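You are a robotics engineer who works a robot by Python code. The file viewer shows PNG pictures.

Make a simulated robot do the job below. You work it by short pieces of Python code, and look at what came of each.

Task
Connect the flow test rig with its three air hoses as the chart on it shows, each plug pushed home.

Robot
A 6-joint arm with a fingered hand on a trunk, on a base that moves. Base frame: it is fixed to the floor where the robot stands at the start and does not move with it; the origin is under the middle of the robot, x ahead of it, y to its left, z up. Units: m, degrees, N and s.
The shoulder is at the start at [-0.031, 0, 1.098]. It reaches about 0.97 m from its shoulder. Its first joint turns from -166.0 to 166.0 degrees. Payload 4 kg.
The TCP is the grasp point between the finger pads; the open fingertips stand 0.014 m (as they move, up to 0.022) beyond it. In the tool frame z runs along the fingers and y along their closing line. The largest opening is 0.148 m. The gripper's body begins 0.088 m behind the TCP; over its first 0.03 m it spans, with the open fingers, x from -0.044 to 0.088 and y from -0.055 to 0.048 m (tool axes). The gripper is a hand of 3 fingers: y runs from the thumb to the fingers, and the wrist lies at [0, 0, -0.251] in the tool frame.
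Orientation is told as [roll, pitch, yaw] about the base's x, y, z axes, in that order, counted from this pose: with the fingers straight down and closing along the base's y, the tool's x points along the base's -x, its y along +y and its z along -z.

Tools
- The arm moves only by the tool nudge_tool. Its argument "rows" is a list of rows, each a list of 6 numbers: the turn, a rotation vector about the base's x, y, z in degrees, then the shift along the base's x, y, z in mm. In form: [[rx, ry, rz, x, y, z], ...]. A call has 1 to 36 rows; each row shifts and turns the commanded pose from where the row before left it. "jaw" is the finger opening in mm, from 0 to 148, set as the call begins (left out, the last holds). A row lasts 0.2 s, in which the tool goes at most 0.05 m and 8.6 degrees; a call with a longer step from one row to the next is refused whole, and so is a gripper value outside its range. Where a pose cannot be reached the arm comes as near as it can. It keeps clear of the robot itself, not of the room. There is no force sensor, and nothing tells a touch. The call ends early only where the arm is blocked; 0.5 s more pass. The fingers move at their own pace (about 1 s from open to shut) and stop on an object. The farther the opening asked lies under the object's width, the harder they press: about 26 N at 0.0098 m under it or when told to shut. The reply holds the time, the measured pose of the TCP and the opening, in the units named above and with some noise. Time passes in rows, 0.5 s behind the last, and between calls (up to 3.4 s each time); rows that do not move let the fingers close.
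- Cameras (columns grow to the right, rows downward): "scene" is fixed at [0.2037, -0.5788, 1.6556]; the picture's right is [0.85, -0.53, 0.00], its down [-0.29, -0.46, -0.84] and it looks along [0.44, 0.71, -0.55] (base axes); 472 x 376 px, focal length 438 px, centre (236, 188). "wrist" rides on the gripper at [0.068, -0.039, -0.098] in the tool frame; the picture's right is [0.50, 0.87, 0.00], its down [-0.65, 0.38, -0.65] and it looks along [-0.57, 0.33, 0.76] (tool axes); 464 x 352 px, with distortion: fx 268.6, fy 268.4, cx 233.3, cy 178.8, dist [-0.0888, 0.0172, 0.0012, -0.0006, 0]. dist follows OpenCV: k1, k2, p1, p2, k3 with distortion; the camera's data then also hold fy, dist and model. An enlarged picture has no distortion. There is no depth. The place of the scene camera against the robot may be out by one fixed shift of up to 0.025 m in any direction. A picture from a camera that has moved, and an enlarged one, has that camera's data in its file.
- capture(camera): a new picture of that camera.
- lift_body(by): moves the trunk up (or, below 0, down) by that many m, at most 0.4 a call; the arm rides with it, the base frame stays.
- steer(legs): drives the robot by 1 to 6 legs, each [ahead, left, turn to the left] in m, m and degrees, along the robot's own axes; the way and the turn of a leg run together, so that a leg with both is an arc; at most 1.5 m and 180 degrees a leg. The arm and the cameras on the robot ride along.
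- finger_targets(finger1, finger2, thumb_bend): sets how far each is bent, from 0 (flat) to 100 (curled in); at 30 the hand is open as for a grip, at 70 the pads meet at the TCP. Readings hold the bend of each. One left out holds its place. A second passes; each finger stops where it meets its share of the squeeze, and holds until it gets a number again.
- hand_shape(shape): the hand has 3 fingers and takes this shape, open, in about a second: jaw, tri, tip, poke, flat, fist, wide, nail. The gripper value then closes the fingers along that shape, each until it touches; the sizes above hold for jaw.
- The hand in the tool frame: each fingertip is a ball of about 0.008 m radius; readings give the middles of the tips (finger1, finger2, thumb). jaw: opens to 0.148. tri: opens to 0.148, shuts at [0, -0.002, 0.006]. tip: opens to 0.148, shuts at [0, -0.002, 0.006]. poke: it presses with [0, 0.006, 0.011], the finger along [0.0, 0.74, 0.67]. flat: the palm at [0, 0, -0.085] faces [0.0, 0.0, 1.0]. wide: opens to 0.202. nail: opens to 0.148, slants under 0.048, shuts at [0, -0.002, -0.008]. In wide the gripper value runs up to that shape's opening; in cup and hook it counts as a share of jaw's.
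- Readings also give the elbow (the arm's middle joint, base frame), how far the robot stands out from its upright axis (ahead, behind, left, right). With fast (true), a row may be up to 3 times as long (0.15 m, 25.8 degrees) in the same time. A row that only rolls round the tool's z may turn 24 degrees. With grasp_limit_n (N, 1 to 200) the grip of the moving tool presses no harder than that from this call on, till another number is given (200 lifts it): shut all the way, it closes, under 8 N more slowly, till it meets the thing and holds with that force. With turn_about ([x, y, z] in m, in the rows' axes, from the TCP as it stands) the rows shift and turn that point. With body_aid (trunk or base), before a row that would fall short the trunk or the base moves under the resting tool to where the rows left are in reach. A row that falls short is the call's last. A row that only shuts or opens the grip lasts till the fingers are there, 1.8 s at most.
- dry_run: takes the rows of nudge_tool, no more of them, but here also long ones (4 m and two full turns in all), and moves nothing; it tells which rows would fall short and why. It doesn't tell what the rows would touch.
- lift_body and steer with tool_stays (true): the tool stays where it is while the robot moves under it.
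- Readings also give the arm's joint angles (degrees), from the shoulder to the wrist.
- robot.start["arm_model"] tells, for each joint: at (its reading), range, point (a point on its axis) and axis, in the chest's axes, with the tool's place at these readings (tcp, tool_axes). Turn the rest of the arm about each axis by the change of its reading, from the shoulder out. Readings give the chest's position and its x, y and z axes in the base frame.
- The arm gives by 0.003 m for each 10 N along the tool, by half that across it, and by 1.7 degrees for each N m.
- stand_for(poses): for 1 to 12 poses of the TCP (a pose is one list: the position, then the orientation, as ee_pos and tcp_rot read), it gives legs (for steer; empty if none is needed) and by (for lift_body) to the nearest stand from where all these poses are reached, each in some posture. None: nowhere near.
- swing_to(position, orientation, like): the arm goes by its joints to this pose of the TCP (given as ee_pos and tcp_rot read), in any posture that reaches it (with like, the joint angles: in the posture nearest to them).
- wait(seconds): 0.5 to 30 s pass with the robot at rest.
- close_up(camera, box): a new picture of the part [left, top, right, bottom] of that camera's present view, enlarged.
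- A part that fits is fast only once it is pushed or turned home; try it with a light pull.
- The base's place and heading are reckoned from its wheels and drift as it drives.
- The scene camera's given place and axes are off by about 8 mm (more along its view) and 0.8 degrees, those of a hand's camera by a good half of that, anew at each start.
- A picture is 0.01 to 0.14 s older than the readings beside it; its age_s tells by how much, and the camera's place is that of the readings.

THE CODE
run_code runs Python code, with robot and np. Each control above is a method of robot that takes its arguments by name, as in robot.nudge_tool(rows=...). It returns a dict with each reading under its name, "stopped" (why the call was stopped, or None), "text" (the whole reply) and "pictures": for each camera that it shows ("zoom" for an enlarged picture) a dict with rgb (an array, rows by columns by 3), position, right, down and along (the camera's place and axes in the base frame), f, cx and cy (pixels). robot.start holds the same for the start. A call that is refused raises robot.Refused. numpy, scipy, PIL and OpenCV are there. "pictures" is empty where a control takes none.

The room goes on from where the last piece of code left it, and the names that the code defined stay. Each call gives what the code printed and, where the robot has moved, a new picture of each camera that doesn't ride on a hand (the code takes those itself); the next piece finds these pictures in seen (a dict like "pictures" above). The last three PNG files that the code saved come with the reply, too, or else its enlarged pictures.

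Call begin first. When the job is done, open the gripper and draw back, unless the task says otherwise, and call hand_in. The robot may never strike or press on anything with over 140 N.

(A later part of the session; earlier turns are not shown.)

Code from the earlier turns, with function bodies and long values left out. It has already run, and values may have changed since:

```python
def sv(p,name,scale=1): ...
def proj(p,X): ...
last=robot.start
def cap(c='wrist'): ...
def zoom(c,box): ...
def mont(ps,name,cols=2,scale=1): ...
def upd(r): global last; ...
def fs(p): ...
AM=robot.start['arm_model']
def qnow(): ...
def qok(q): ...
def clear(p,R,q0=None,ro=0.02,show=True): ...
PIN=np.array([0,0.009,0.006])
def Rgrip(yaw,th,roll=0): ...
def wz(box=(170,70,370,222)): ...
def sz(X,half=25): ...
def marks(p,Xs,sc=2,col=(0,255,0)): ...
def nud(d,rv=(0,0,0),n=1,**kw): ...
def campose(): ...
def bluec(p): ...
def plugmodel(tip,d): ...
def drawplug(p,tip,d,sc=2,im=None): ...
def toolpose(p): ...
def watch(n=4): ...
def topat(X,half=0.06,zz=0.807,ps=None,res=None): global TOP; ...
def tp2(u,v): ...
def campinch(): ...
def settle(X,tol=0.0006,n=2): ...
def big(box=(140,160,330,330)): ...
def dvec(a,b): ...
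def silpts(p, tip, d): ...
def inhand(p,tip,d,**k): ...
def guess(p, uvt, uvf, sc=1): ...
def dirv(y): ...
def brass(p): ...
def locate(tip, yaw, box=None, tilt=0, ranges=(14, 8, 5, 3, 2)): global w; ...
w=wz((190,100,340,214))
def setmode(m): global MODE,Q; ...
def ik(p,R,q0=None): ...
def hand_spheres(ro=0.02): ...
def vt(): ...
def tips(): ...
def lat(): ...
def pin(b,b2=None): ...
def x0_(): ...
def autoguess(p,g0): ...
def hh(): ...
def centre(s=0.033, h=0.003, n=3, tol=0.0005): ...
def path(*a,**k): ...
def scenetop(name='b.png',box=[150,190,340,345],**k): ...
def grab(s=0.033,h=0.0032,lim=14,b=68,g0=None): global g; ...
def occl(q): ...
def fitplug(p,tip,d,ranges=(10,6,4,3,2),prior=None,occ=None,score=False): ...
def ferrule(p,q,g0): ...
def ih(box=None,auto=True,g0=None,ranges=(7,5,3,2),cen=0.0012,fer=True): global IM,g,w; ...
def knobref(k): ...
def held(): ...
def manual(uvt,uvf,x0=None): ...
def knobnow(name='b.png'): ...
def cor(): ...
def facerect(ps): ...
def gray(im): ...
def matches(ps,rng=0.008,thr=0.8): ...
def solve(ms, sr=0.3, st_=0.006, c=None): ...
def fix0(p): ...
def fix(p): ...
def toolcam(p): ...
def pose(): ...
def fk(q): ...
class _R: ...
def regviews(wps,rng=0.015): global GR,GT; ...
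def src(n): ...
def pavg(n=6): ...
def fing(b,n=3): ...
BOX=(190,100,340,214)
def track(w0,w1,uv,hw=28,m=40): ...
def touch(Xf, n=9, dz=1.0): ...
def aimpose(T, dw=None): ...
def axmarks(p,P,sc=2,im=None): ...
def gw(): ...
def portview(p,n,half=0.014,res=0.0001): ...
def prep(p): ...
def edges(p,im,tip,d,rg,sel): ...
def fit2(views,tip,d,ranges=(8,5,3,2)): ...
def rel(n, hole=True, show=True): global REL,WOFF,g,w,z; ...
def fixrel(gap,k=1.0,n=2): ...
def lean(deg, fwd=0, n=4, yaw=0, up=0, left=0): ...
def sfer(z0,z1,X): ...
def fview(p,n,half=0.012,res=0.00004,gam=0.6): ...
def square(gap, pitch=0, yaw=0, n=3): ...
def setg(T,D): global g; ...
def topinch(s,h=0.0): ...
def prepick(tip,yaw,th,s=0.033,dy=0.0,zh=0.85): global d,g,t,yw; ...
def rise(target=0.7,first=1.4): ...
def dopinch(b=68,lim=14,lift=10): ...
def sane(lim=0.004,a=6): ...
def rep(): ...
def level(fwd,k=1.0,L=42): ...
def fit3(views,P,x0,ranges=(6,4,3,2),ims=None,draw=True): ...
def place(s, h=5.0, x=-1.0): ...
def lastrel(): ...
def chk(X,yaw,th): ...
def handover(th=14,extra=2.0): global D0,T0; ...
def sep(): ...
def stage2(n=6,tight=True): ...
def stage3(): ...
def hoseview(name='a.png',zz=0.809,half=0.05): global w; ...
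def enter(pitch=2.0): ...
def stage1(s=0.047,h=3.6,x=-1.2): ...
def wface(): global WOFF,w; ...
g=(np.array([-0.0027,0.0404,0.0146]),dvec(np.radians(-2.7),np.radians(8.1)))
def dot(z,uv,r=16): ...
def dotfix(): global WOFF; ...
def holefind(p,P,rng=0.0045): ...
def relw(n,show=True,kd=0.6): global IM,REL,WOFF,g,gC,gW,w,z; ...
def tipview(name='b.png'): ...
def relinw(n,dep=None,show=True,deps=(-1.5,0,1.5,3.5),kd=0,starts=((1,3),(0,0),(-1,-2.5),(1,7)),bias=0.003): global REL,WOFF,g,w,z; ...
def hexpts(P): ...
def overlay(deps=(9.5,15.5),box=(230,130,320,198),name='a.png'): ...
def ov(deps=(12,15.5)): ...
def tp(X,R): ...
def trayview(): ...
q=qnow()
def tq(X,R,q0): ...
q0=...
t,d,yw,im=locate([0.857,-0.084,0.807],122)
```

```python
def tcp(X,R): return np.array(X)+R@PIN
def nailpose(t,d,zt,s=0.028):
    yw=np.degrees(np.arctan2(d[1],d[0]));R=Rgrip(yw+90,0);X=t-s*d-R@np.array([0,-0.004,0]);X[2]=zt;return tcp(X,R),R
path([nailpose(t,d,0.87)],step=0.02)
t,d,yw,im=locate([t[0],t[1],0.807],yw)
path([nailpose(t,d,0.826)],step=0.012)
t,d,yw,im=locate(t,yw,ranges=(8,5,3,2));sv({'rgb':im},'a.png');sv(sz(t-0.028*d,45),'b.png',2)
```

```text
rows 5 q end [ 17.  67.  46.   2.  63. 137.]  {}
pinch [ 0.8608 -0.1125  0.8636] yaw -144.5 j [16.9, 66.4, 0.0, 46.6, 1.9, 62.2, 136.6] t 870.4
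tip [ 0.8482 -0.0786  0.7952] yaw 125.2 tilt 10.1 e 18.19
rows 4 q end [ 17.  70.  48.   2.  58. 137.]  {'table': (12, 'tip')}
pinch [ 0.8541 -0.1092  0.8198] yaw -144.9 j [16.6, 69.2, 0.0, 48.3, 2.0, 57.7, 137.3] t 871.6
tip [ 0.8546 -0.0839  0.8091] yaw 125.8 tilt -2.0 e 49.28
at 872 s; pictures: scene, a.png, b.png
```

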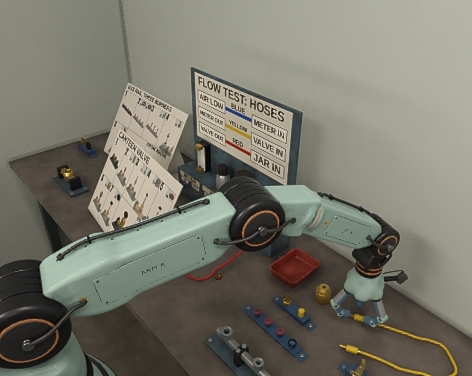

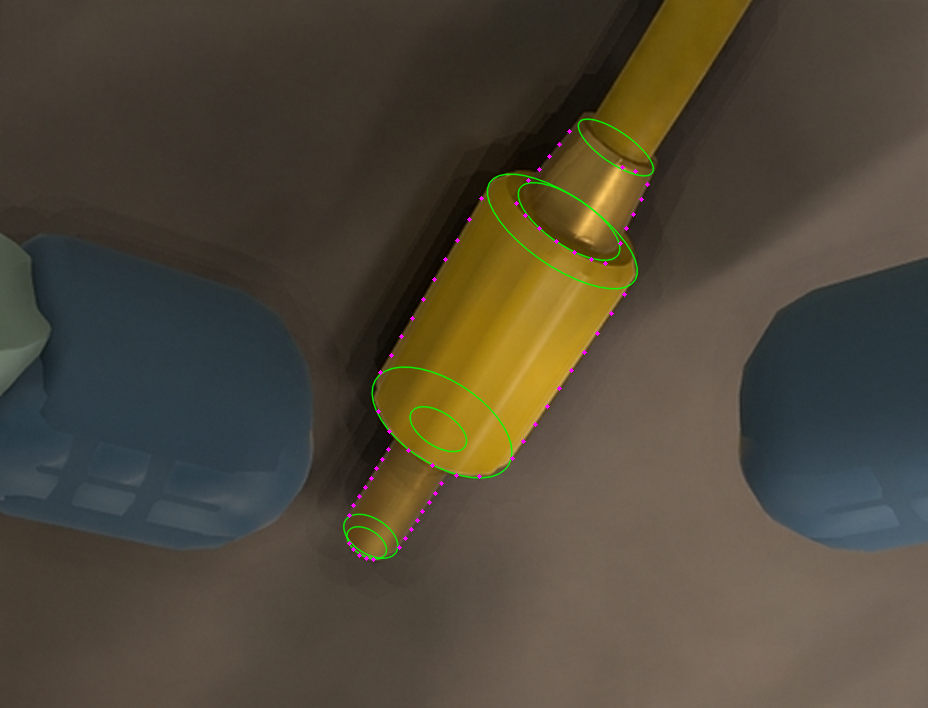

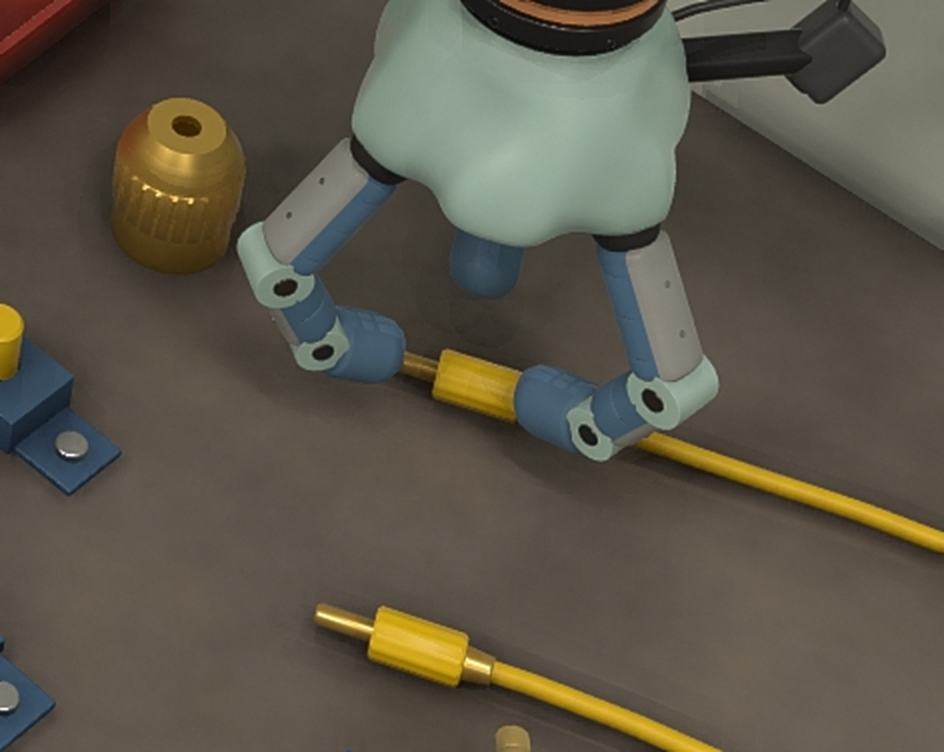

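```python
def ontable(t,d):
    c=t-0.028*d;r=c-w['position'];return t+r*(0.8073-c[2])/r[2]
t=ontable(t,d);print(t)
path([nailpose(t,d,0.826),nailpose(t,d,0.809)],step=0.008)
NB=(150,70,330,207)
def nfit(g0=None,ranges=(6,4,3,2)):
    global g,w,IM
    w=wz(NB);q=toolcam(w);g0=g0 or g
    t_,d_,IM,e=max((fitplug(q,g0[0]+k,g0[1],ranges=ranges) for k in ([0,0,0],[0.002,0,0],[-0.002,0,0],[0,0,0.002],[0,0,-0.002])),key=lambda r:r[3]);g=(t_,d_)
    print('sleeve centre',((t_-0.028*d_)*1e3).round(1),'d',d_.round(3),'score %.0f'%e,(vt()*1e3).round(1).tolist(),last['gripper_width'])
p,R=toolpose(fix(cap()));nfit((R.T@(t-p),R.T@d));sv({'rgb':IM},'a.png');print(pose()[0])
```

```text
[ 0.8532 -0.0832  0.8063]
rows 4 q end [ 17.  73.  43.   2.  59. 136.]  {'table': (-4, 'tip')}
pinch [ 0.859  -0.1139  0.8042] yaw -144.4 j [16.7, 72.8, 0.0, 43.4, 1.4, 59.2, 137.0] t 872.6
sleeve centre [ 0.4 -4.7  1.3] d [-1.     0.001  0.006] score 53 [[24.1, 13.9, -7.6], [-23.0, 13.5, -8.3], [0.5, -27.7, -8.1]] 0.0386
[ 0.8664 -0.1087  0.8102]
at 873 s; pictures: scene, a.png
```

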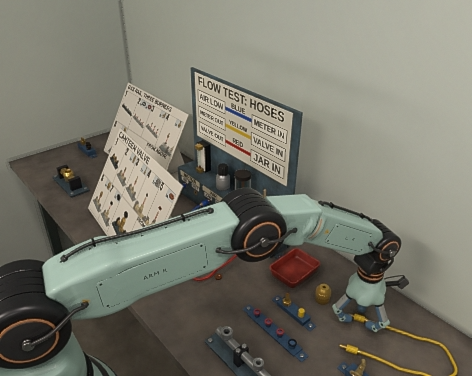

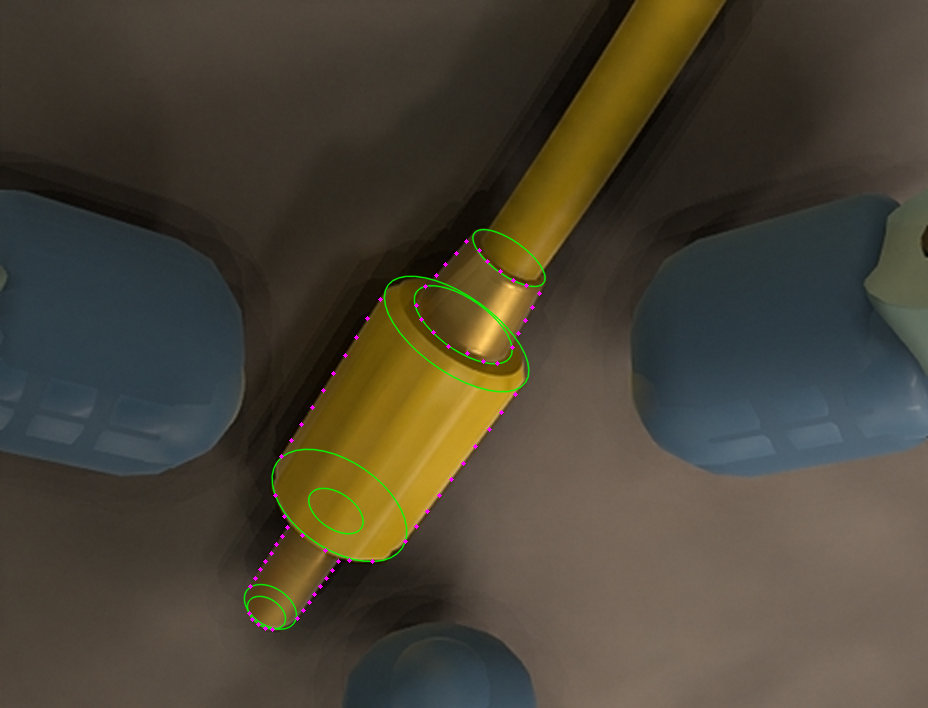

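```python
p,R=pose();nud(R@np.array([-1.0,0,0])+[0,0,-4.5],n=2)
BOX0=BOX;BOX=NB
nfit((g[0]+[0.001,0,-0.0045],g[1]));p,R=toolpose(w)
lost=touch(p+R@(g[0]-0.044*g[1]),dz=1.3,n=7);BOX=BOX0
nfit((g[0]+[0,0,-0.004],g[1]));sv({'rgb':IM},'a.png');print(pose()[0],lost)
```

```text
sleeve centre [ 1.6 -5.2 -4.2] d [-1.    -0.     0.003] score 53 [[24.1, 13.9, -7.6], [-23.0, 13.5, -8.3], [0.5, -27.7, -8.1]] 0.0386
  step 0 moved 0.76 side 0.02 sc 0.99 [ 0.8589 -0.1123  0.7958]
  step 1 moved 1.20 side -0.02 sc 0.99 [ 0.859  -0.1132  0.796 ]
  step 2 moved 1.01 side 0.01 sc 0.99 [ 0.8582 -0.1134  0.7958]
  step 3 moved 0.69 side -1.06 sc 1.00 [ 0.8592 -0.114   0.7951]
  step 4 moved 0.11 side 0.15 sc 0.99 [ 0.8591 -0.1141  0.7949]
sleeve centre [ 1.9 -4.7 -7.9] d [-1.     0.     0.003] score 52 [[24.1, 13.9, -7.6], [-23.0, 13.5, -8.3], [0.5, -27.7, -8.1]] 0.0395
[ 0.865  -0.1067  0.7997] 2.736524630274957
at 876 s; pictures: scene, a.png
```

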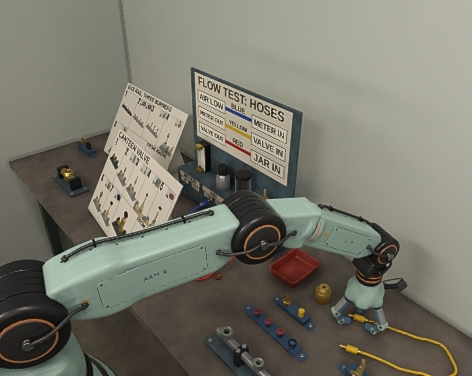

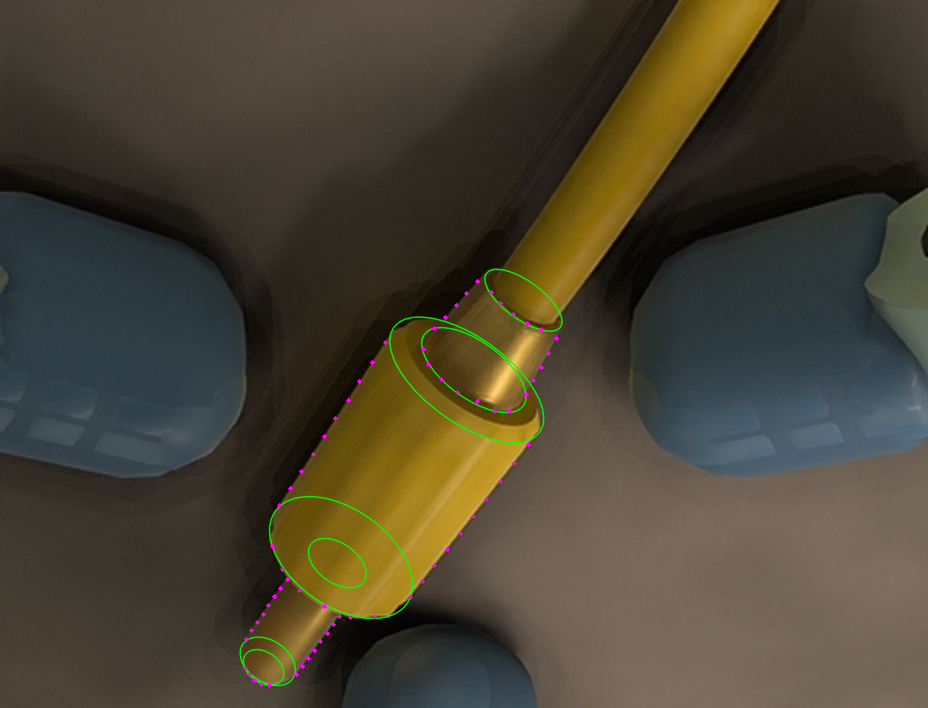

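```python
nud([0,0,1.3]);nud([0,0,0],jaw=0,grasp_limit_n=5);upd(robot.wait(seconds=1.0))
nfit();I1=IM;print(last['bend'])
nud([0,0,16],n=2);upd(robot.wait(seconds=0.5));nfit();I2=IM;print(last['bend'])
mont([I1,I2],'a.png',scale=0.8);sv(sz(pose()[0],35),'b.png',2)
```

```text
sleeve centre [ 2.1 -5.3 -8.6] d [-0.997  0.074 -0.007] score 45 [[11.1, 6.8, -10.2], [-12.7, 7.8, -8.4], [-0.3, -18.7, -9.9]] 0.0186
[73.0, 72.0, 57.0]
sleeve centre [ 2.1 -5.3 -7.8] d [-0.997  0.069 -0.039] score 34 [[11.6, 7.1, -9.0], [-13.0, 7.6, -9.1], [-0.3, -18.7, -9.9]] 0.0176
[72.0, 72.0, 57.0]
at 879 s; pictures: scene, a.png, b.png
```

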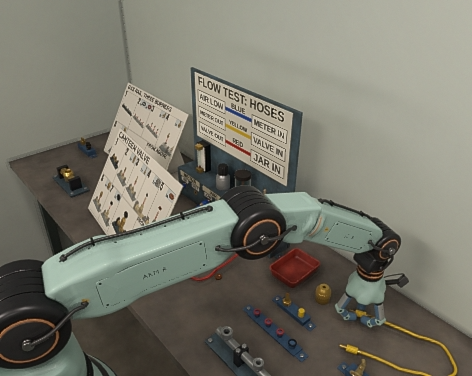

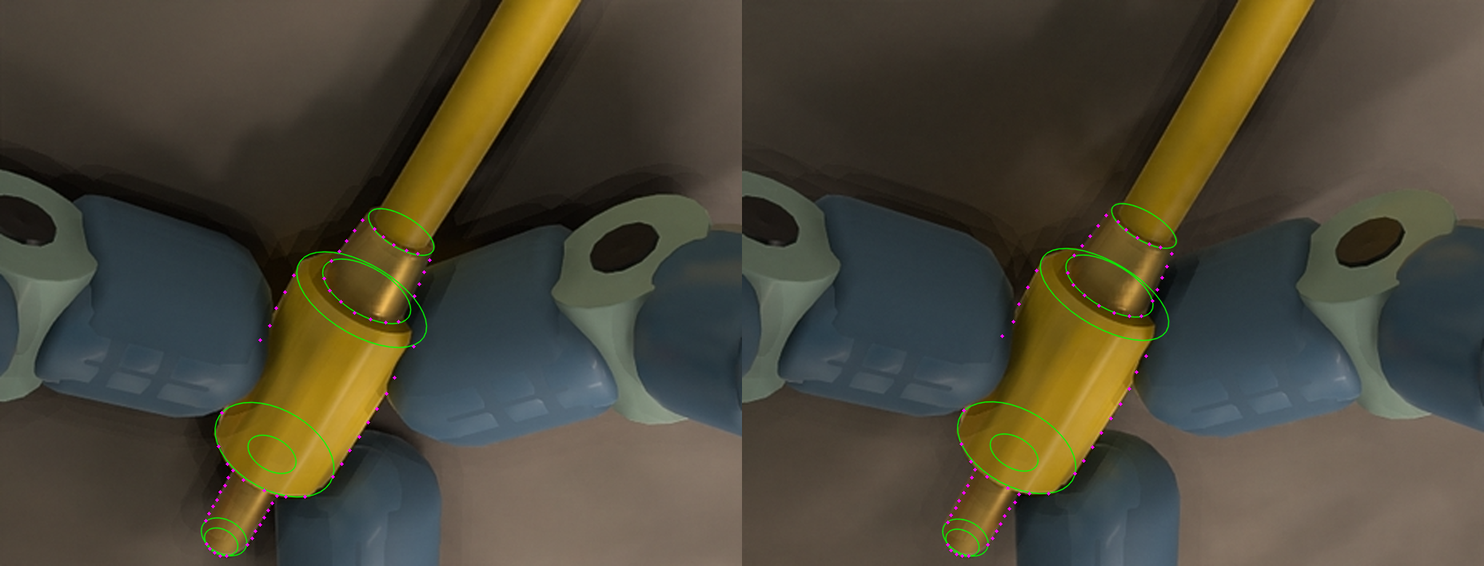

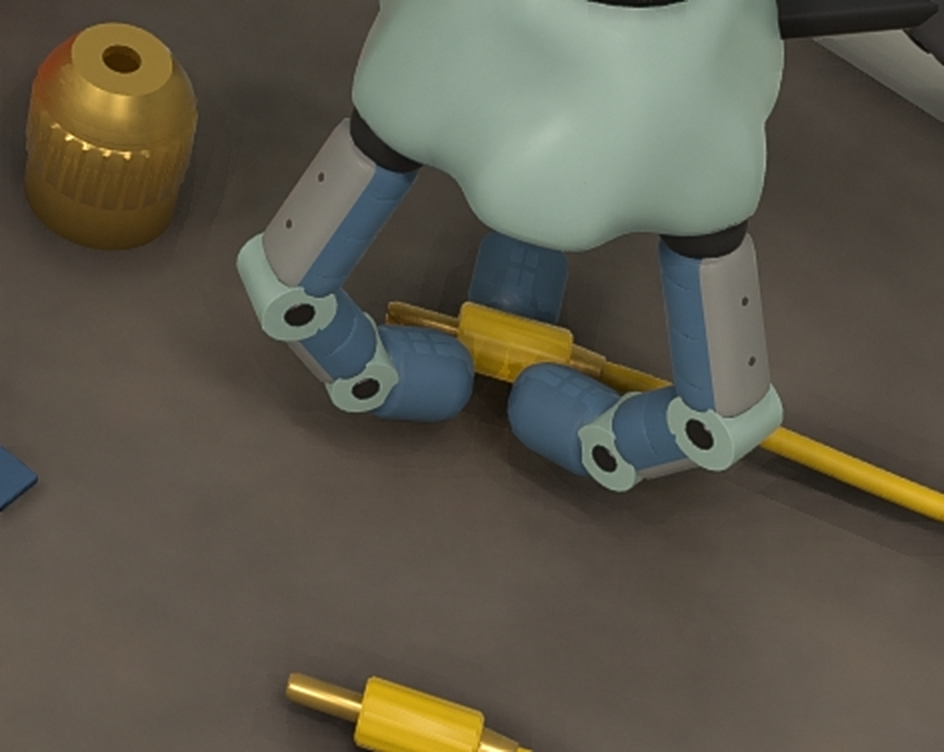

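```python
nud([0,-15,60],n=8);nfit();nud([0,-20,60],n=6);nfit();I1=IM
for k in range(3): upd(robot.wait(seconds=1.0));nfit()
mont([I1,IM],'a.png',scale=0.8)
```

```text
sleeve centre [ 4.2 -5.8 -8.4] d [-0.991  0.095 -0.097] score 21 [[12.6, 5.8, -8.8], [-12.9, 7.2, -8.8], [0.1, -17.9, -8.7]] 0.0174
sleeve centre [ 2.5 -4.9 -6. ] d [-0.979  0.14  -0.151] score 36 [[12.6, 5.8, -8.8], [-13.0, 7.1, -8.5], [0.1, -17.9, -8.7]] 0.0168
sleeve centre [ 2.5 -4.9 -5.9] d [-0.978  0.14  -0.153] score 36 [[12.6, 5.8, -8.8], [-13.0, 7.1, -8.5], [0.1, -17.9, -8.7]] 0.0168
sleeve centre [ 2.5 -4.9 -5.9] d [-0.978  0.14  -0.152] score 36 [[12.6, 5.8, -8.8], [-13.0, 7.1, -8.5], [0.1, -17.9, -8.7]] 0.0168
sleeve centre [ 2.5 -4.9 -5.8] d [-0.978  0.14  -0.154] score 36 [[12.6, 5.8, -8.8], [-13.0, 7.1, -8.5], [0.1, -17.9, -8.7]] 0.0168
at 886 s; pictures: scene, a.png
```

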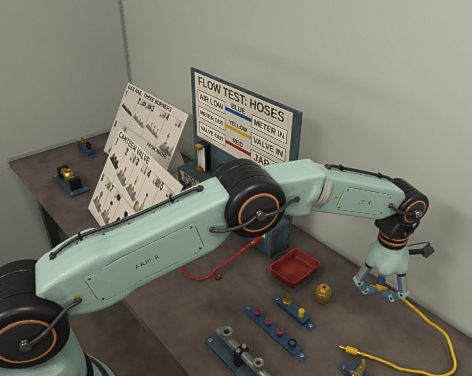

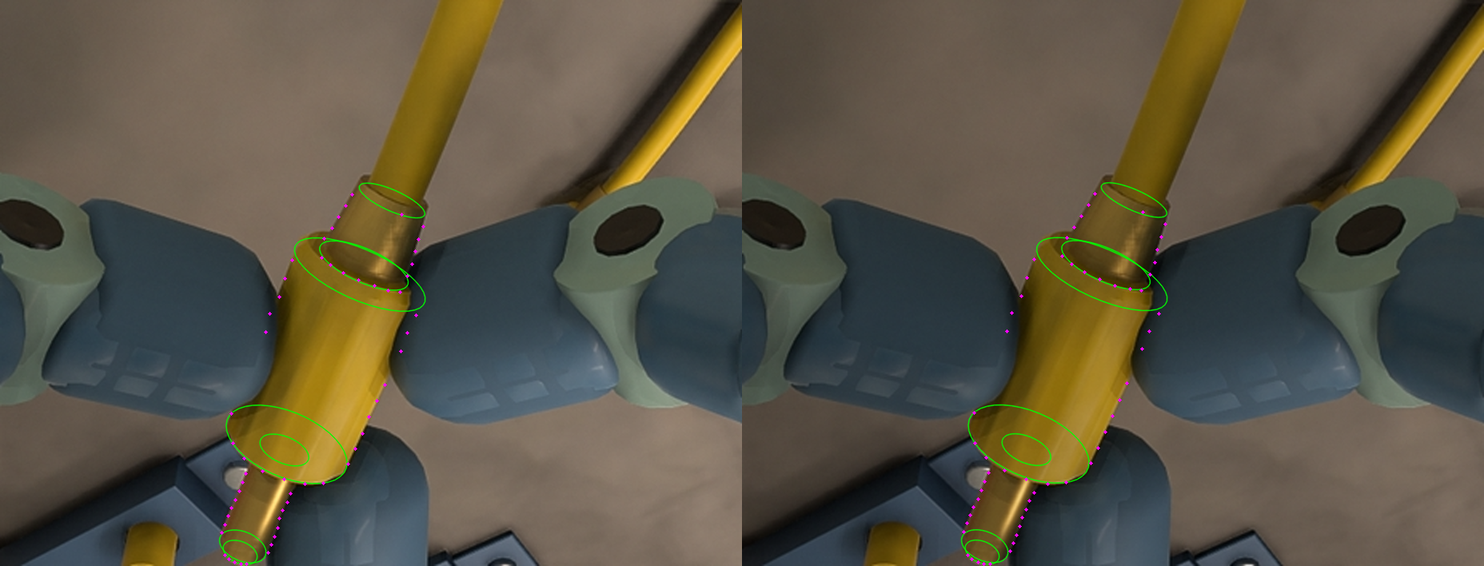

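```python
nud([0,0,0],n=3,jaw=0,grasp_limit_n=9);nfit();I1=IM
upd(robot.wait(seconds=1.0));nfit()
mont([I1,IM],'a.png',scale=0.8);sv(sz(pose()[0],22),'b.png',2)
```

```text
sleeve centre [ 2.7 -5.2 -5.6] d [-0.968  0.159 -0.194] score 33 [[10.6, 5.8, -9.1], [-12.3, 5.4, -9.4], [0.0, -17.5, -8.4]] 0.0156
sleeve centre [ 3.3 -5.1 -5.6] d [-0.961  0.163 -0.223] score 32 [[10.6, 5.8, -9.1], [-11.6, 7.4, -8.9], [0.0, -17.5, -8.4]] 0.0151
at 888 s; pictures: scene, a.png, b.png
```

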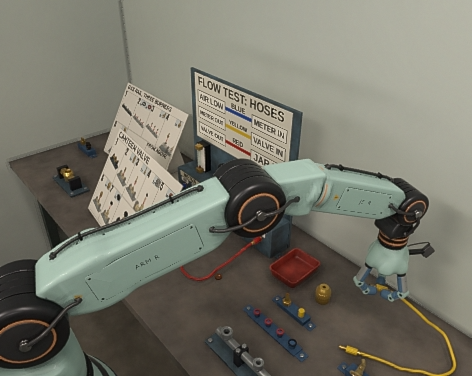

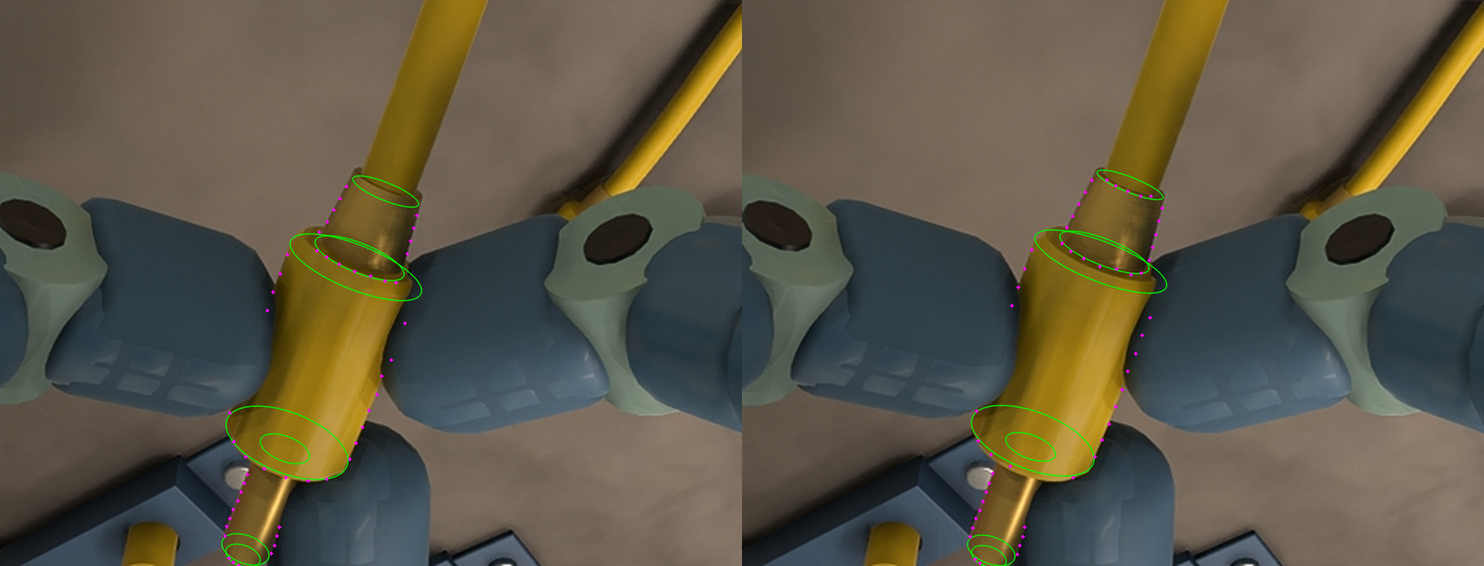

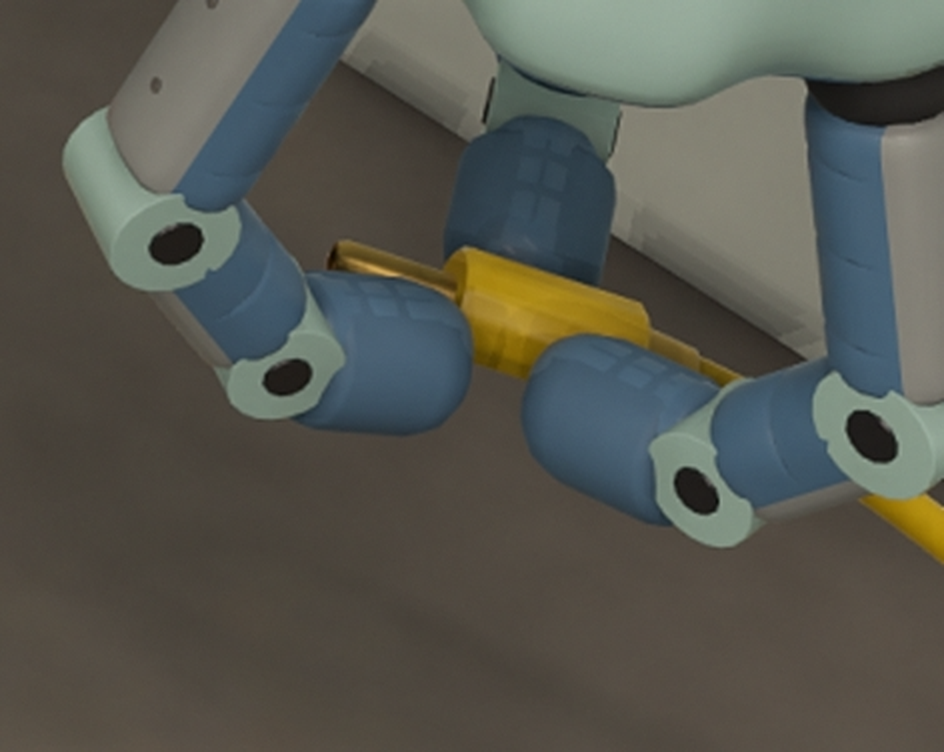

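```python
nud([0,20,-60],n=4,jaw=0,grasp_limit_n=5);nud([0,15,-60],n=5);nfit();print(pose()[0])
nud([0,0,-11],n=3);nud([0,0,0],n=5,jaw=40,grasp_limit_n=14);nud([0,0,6],n=2)
nfit((np.array([-0.026,-0.004,0.002]),np.array([-0.99,0.1,0])),ranges=(12,8,5,3,2));print(pose()[0]);sv({'rgb':IM},'a.png')
```

```text
sleeve centre [ 2.8 -4.6 -5.2] d [-0.97   0.169 -0.176] score 31 [[12.4, 6.5, -9.7], [-11.6, 7.4, -8.9], [0.0, -17.5, -8.4]] 0.0155
[ 0.8652 -0.1081  0.8143]
sleeve centre [ 4.2 -5.9  1. ] d [-0.994  0.105  0.007] score 54 [[24.2, 14.1, -9.0], [-23.5, 14.0, -7.6], [0.6, -28.4, -8.2]] 0.0381
[ 0.8657 -0.1066  0.8103]
at 894 s; pictures: scene, a.png
```

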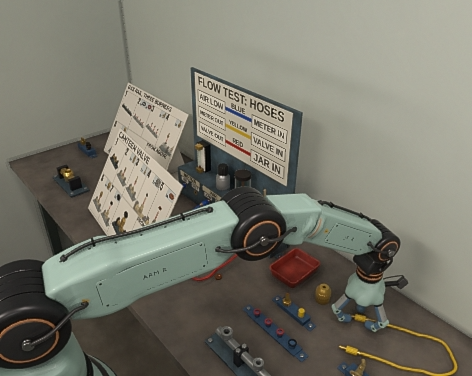

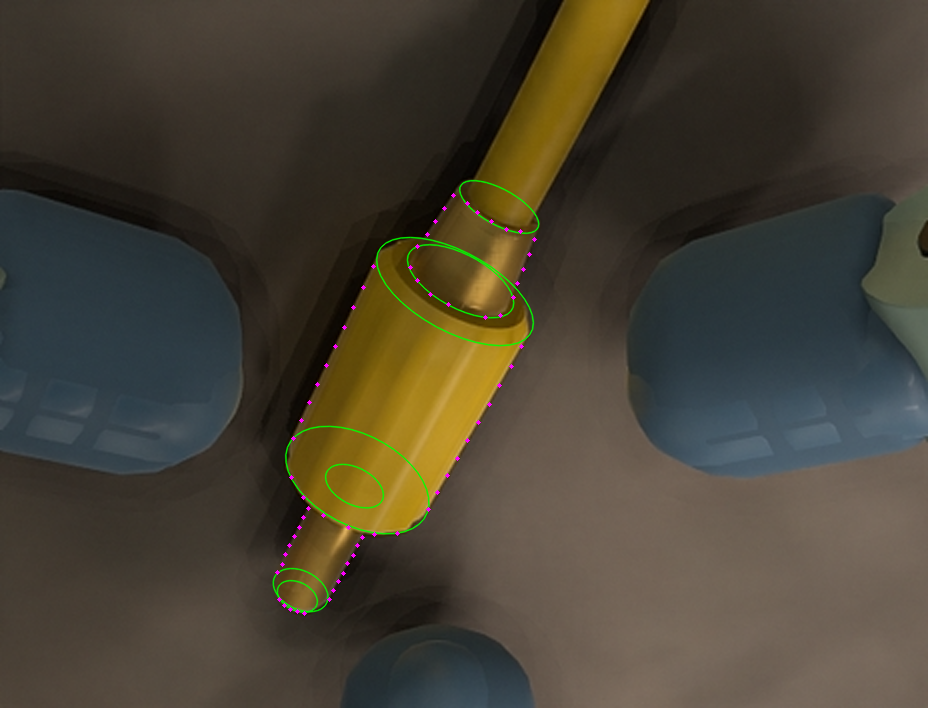

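```python
p,R=toolpose(w);t,d=p+R@g[0],R@g[1];t=ontable(t,d);yw=np.degrees(np.arctan2(d[1],d[0]));print(t,yw)
def nailpose(t,d,zt,s=0.030):
    yw=np.degrees(np.arctan2(d[1],d[0]));R=Rgrip(yw-90,0);X=t-s*d-R@np.array([0,-0.004,0]);X[2]=zt;return tcp(X,R),R
c=t-0.03*d
path([(tcp([c[0],c[1],0.87],Rgrip(-144,0)),Rgrip(-144,0)),(tcp([c[0],c[1],0.87],Rgrip(-50,0)),Rgrip(-50,0)),nailpose(t,d,0.87),nailpose(t,d,0.826)],step=0.02,astep=8)
t,d,yw,im=locate(t,yw,ranges=(12,8,5,3,2));sv({'rgb':im},'a.png')
```

```text
[ 0.8539 -0.0868  0.8071] 131.39434348626523
rows 31 q end [ 17.  74.  38.   2.  63. -49.]  {'table': (12, 'tip')}
pinch [ 0.8842 -0.1013  0.8199] yaw 41.6 j [16.7, 73.6, 0.0, 38.9, 1.8, 62.8, -49.0] t 900.5
tip [ 0.8578 -0.0876  0.7977] yaw 126.6 tilt -13.0 e 28.57
at 901 s; pictures: scene, a.png
```

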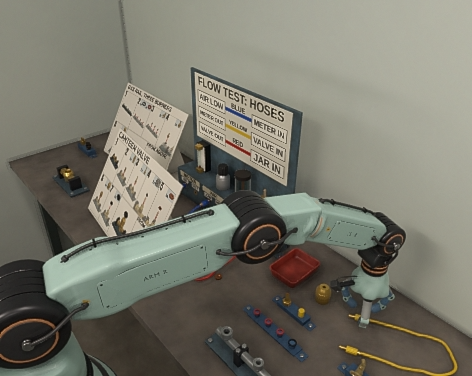

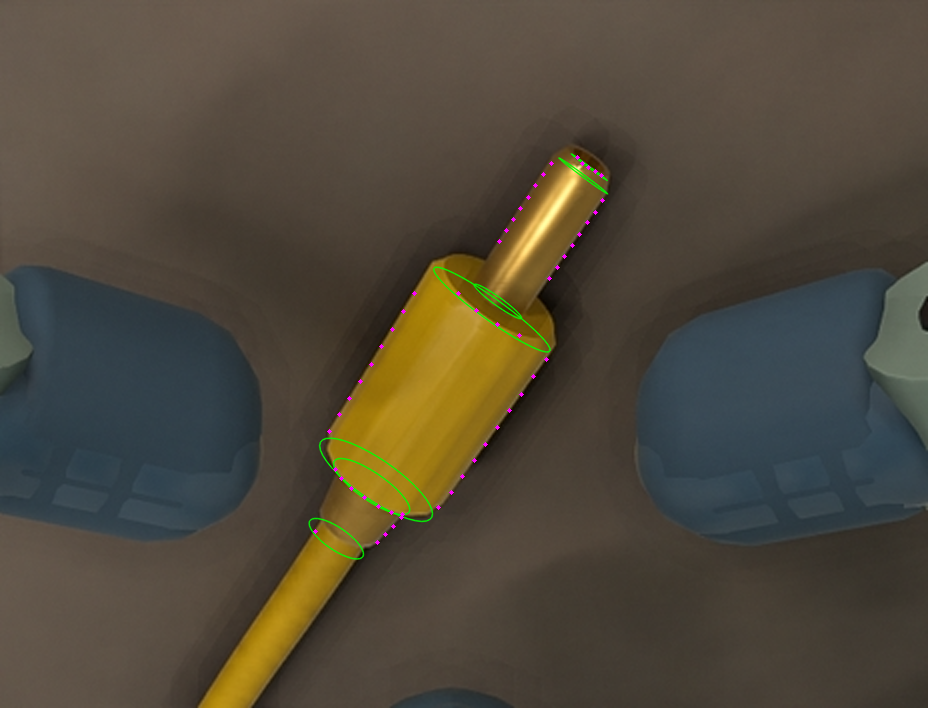

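```python
def flat(t,yw,zz=0.8085,ranges=(10,7,5,3,2),box=None):
    global w,IM
    w=wz(box or NB);t=np.array([t[0],t[1],zz])
    t,d,IM,e=max((fitplug(w,t+k*dirv(yw),dirv(yw),ranges=ranges,prior=lambda t,d:np.array([(t[2]-zz)/0.00005,d[2]/0.002])) for k in(0,-0.002,0.002)),key=lambda r:r[3])
    yw=np.degrees(np.arctan2(d[1],d[0]));p,R=toolpose(w);print('tip',t,'yaw %.1f score %.0f'%(yw,e),'in hand',(R.T@(t-0.028*d-p)*1e3).round(1));return t,d,yw
t,d,yw=flat([0.8539,-0.0868],131);I1=IM
t=ontable(t,d);path([nailpose(t,d,0.826),nailpose(t,d,0.807)],step=0.008)
t,d,yw=flat(t,yw);mont([I1,IM],'a.png',scale=0.8)
```

```text
tip [ 0.8531 -0.0873  0.8085] yaw 131.2 score 48 in hand [ 3.2 -3.7 16.5]
rows 4 q end [ 17.  77.  36.   2.  63. -49.]  {'table': (-6, 'tip')}
pinch [ 0.8823 -0.1021  0.8009] yaw 41.1 j [16.7, 75.7, 0.0, 37.6, 1.8, 62.0, -48.5] t 901.6
tip [ 0.8518 -0.087   0.8085] yaw 131.4 score 48 in hand [ 3.3 -2.5 -2.2]
at 902 s; pictures: scene, a.png
```

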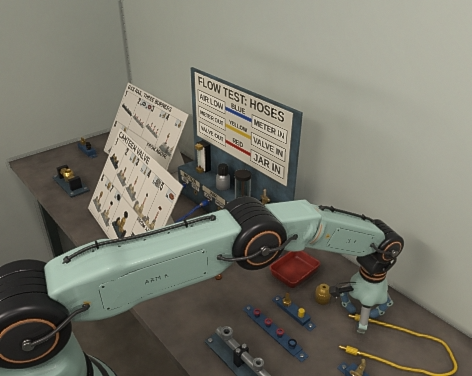

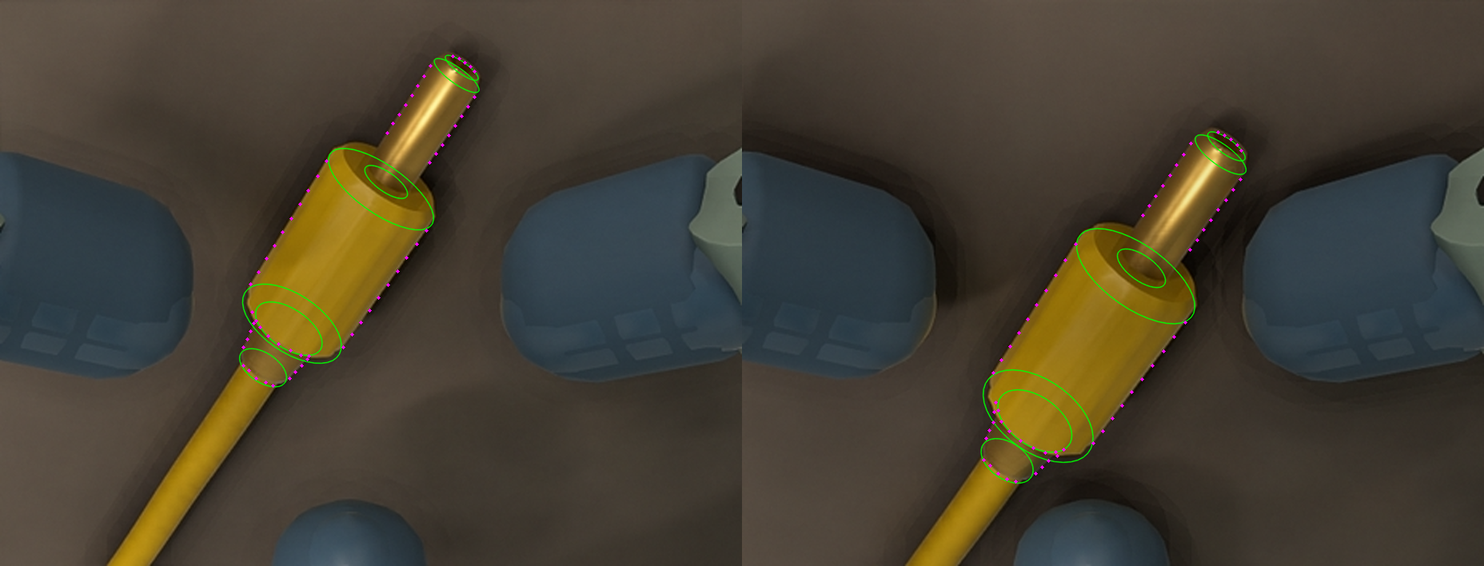

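```python
p,R=pose();nud(R@np.array([0.8,1.6,0])+[0,0,-3],n=2)
t,d,yw=flat(t,yw);BOX=NB
lost=touch(t-0.016*d,dz=1.3,n=7);BOX=BOX0;print(lost,pose()[0])
if lost>1.5: nud([0,0,lost-1.5])
nud([0,0,0],jaw=0,grasp_limit_n=5);upd(robot.wait(seconds=1.0))
def nwatch(ref=None):
    w_=wz(NB);q=toolcam(w_);s=''
    if ref is not None:
        for X in NP:
            dl,sc=track(ref,w_,proj(q,X),hw=20,m=25);s+=' %s(%.2f)'%((dl/6).round(1),sc)
    print('t',last['time'],s,(vt()*1e3).round(1).tolist(),last['gripper_width']);return w_
NP=[np.array([0.027,-0.004,-0.006]),np.array([0.013,-0.004,-0.009]),np.array([-0.012,-0.004,-0.010])]
N0=nwatch()
nud([0,0,16],n=2);upd(robot.wait(seconds=0.5));N1=nwatch(N0)
mont([N0,N1],'a.png',scale=1.6)
```

```text
tip [ 0.8534 -0.0865  0.8085] yaw 131.8 score 49 in hand [ 1.9 -3.6 -3.3]
  step 0 moved 2.09 side -0.29 sc 0.99 [ 0.8823 -0.1009  0.7961]
  step 1 moved 1.20 side -0.07 sc 0.99 [ 0.8813 -0.1008  0.7952]
  step 2 moved 0.54 side -0.03 sc 0.99 [ 0.882  -0.1022  0.7935]
  step 3 moved 0.41 side -0.16 sc 0.99 [ 0.8819 -0.1023  0.7932]
0.9552220323987749 [ 0.8759 -0.1067  0.8009]
t 905.9  [[7.4, 4.9, -8.1], [-8.1, 3.8, -8.3], [0.1, -25.5, -8.2]] 0.0138
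t 907.3  [ 2.9 -2.9](0.92) [0.8 0.4](0.98) [0.7 0.1](0.94) [[7.4, 4.9, -8.1], [-8.1, 3.8, -8.3], [0.3, -21.5, -8.1]] 0.0108
at 907 s; pictures: scene, a.png
```

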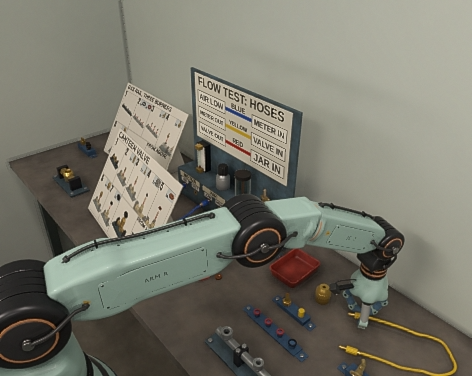

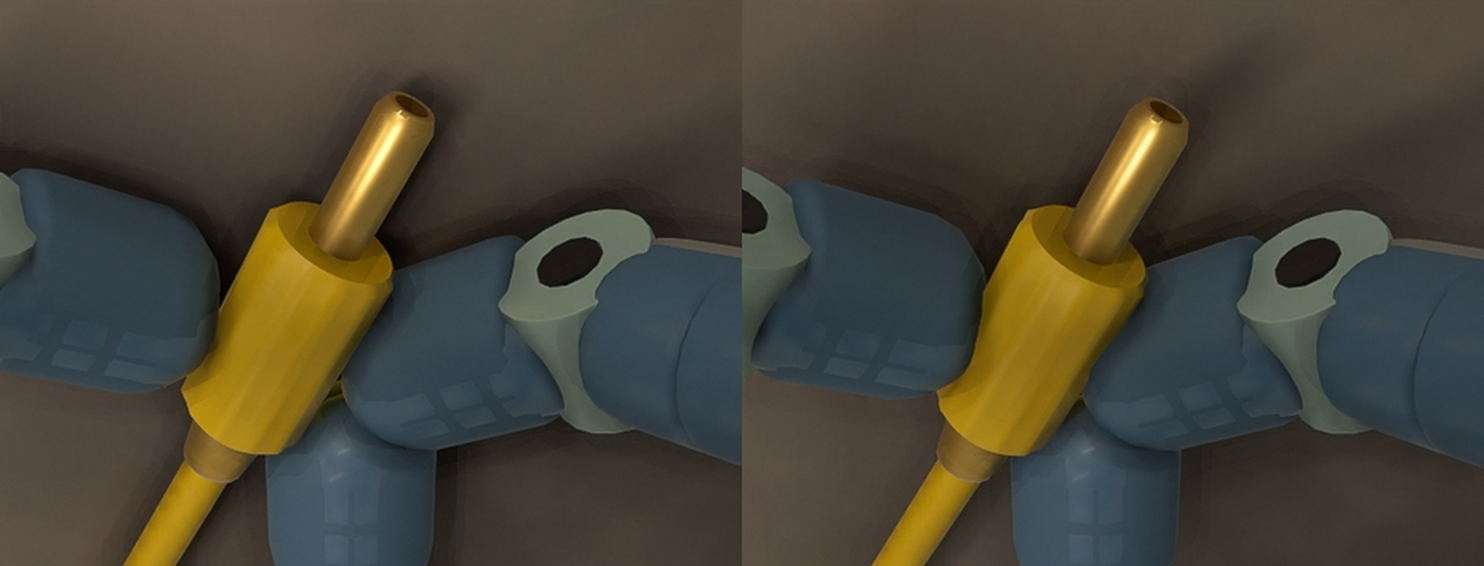

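```python
NP=[np.array([0.027,-0.009,-0.006]),np.array([0.013,-0.009,-0.011]),np.array([-0.010,-0.009,-0.012])]
upd(robot.wait(seconds=1.0));N2=nwatch(N1)
nud([0,-12,55],n=7);N3=nwatch(N1)
nud([-5,-18,60],n=6);N4=nwatch(N1);upd(robot.wait(seconds=1.5));N5=nwatch(N1)
mont([N2,N3,N4,N5],'a.png',scale=1.3)
print(qnow())
for tl in (30,60,80,90):
    R=Rgrip(41,tl);q,o=clear(pose()[0]+[0,0,0.03],R)
```

```text
t 908.3  [0.3 0.2](1.00) [0.3 0.2](0.99) [0.2 0. ](0.99) [[7.4, 4.9, -8.1], [-7.6, 4.5, -8.0], [0.3, -21.5, -8.1]] 0.0105
t 910.1  [ 1.1 -0. ](0.95) [0.7 0.8](0.98) [0.6 0.1](0.96) [[6.8, 5.0, -7.8], [-7.4, 6.2, -8.0], [0.3, -21.5, -8.1]] 0.0105
t 911.8  [1.2 0.9](0.94) [0.7 1.5](0.97) [0.7 0.2](0.90) [[6.8, 5.0, -7.8], [-7.4, 6.2, -8.0], [0.5, -20.5, -8.1]] 0.0105
t 913.4  [1.3 0.6](0.94) [0.6 1.6](0.97) [0.7 0.2](0.90) [[6.8, 5.0, -7.8], [-7.4, 6.2, -8.0], [0.5, -20.5, -8.1]] 0.0105
[ 19.3  63.5  42.4   1.9  69.6 -51. ]
q [ 28.  50.  72.  41.  45. -87.] ok {}
q [  36.   54.   83.   88.   55. -133.] ok {}
q [  38.   63.   81.  104.   73. -148.] ok {}
q [  38.   68.   78.  110.   82. -151.] ok {}
at 913 s; pictures: scene, a.png
```

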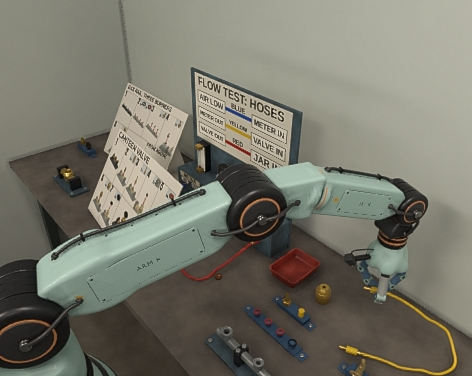

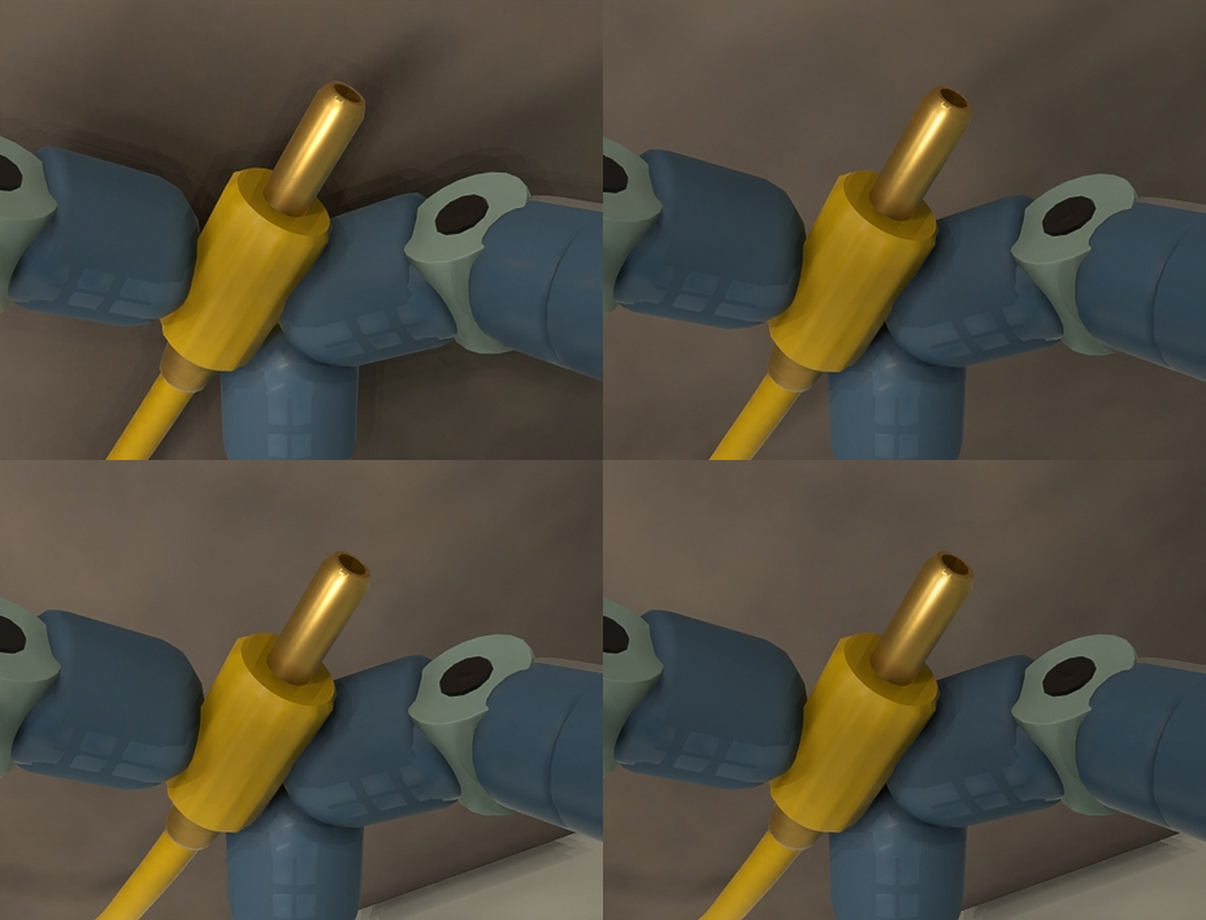

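```python
def T(X,yaw,th): 
    R=Rgrip(yaw,th);return (tcp(X,R),R)
path([T([0.872,-0.145,0.97],33,35),T([0.868,-0.16,1.03],22,75)],step=0.02,astep=6)
N6=nwatch(N1);upd(robot.wait(seconds=0.7));N7=nwatch(N1)
mont([N6,fs(zoom('scene',[300,200,472,376]))],'a.png',scale=1.6)
```

```text
rows 13 q end [  36.   46.  100.  122.   59. -152.]  {}
pinch [ 0.8746 -0.1567  1.0366] yaw 22.3 j [36.0, 45.9, 0.0, 100.5, 121.4, 59.6, -152.1] t 916.3
t 916.3  [-0.9  0.3](0.79) [3.7 3.8](0.55) [ 4.2 -1. ](0.79) [[6.6, 5.0, -8.8], [-6.8, 4.8, -7.4], [0.5, -20.5, -8.1]] 0.0111
t 917.3  [-0.7  0.4](0.79) [3.7 3.8](0.56) [ 4.2 -1.3](0.80) [[6.6, 5.0, -8.8], [-6.8, 4.8, -7.4], [0.5, -20.5, -8.1]] 0.0111
at 918 s; pictures: scene, a.png
```

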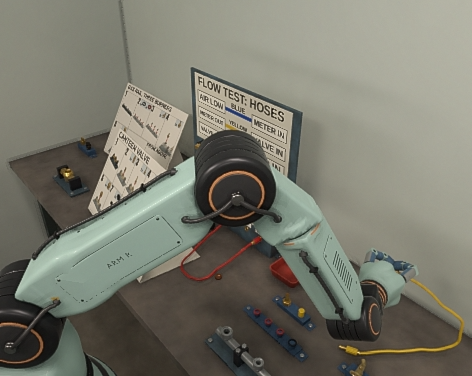

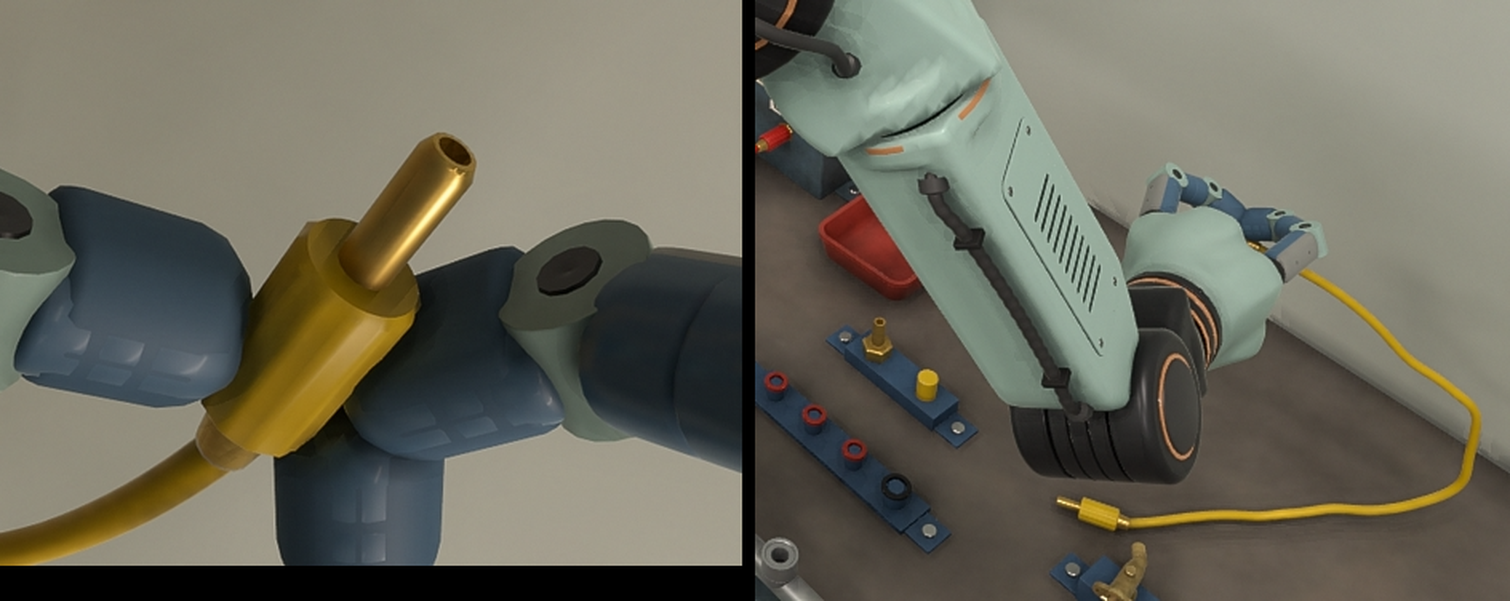

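```python
NR=N7
path([T([0.868,-0.165,1.18],22,75)],step=0.02,astep=6)
N8=nwatch(NR)
mont([N8,fs(zoom('scene',[280,160,472,376]))],'a.png',scale=1.6)
```

```text
rows 8 q end [  37.   30.   99.  110.   52. -133.]  {}
pinch [ 0.8756 -0.1624  1.1878] yaw 22.0 j [37.2, 29.6, 0.0, 99.8, 110.2, 52.6, -133.2] t 923.1
t 923.1  [0.1 4.1](0.94) [-0.2  2.2](0.96) [-2.4 -2.3](0.92) [[6.6, 5.0, -8.8], [-6.8, 4.8, -7.4], [0.5, -20.5, -8.1]] 0.0111
at 924 s; pictures: scene, a.png
```

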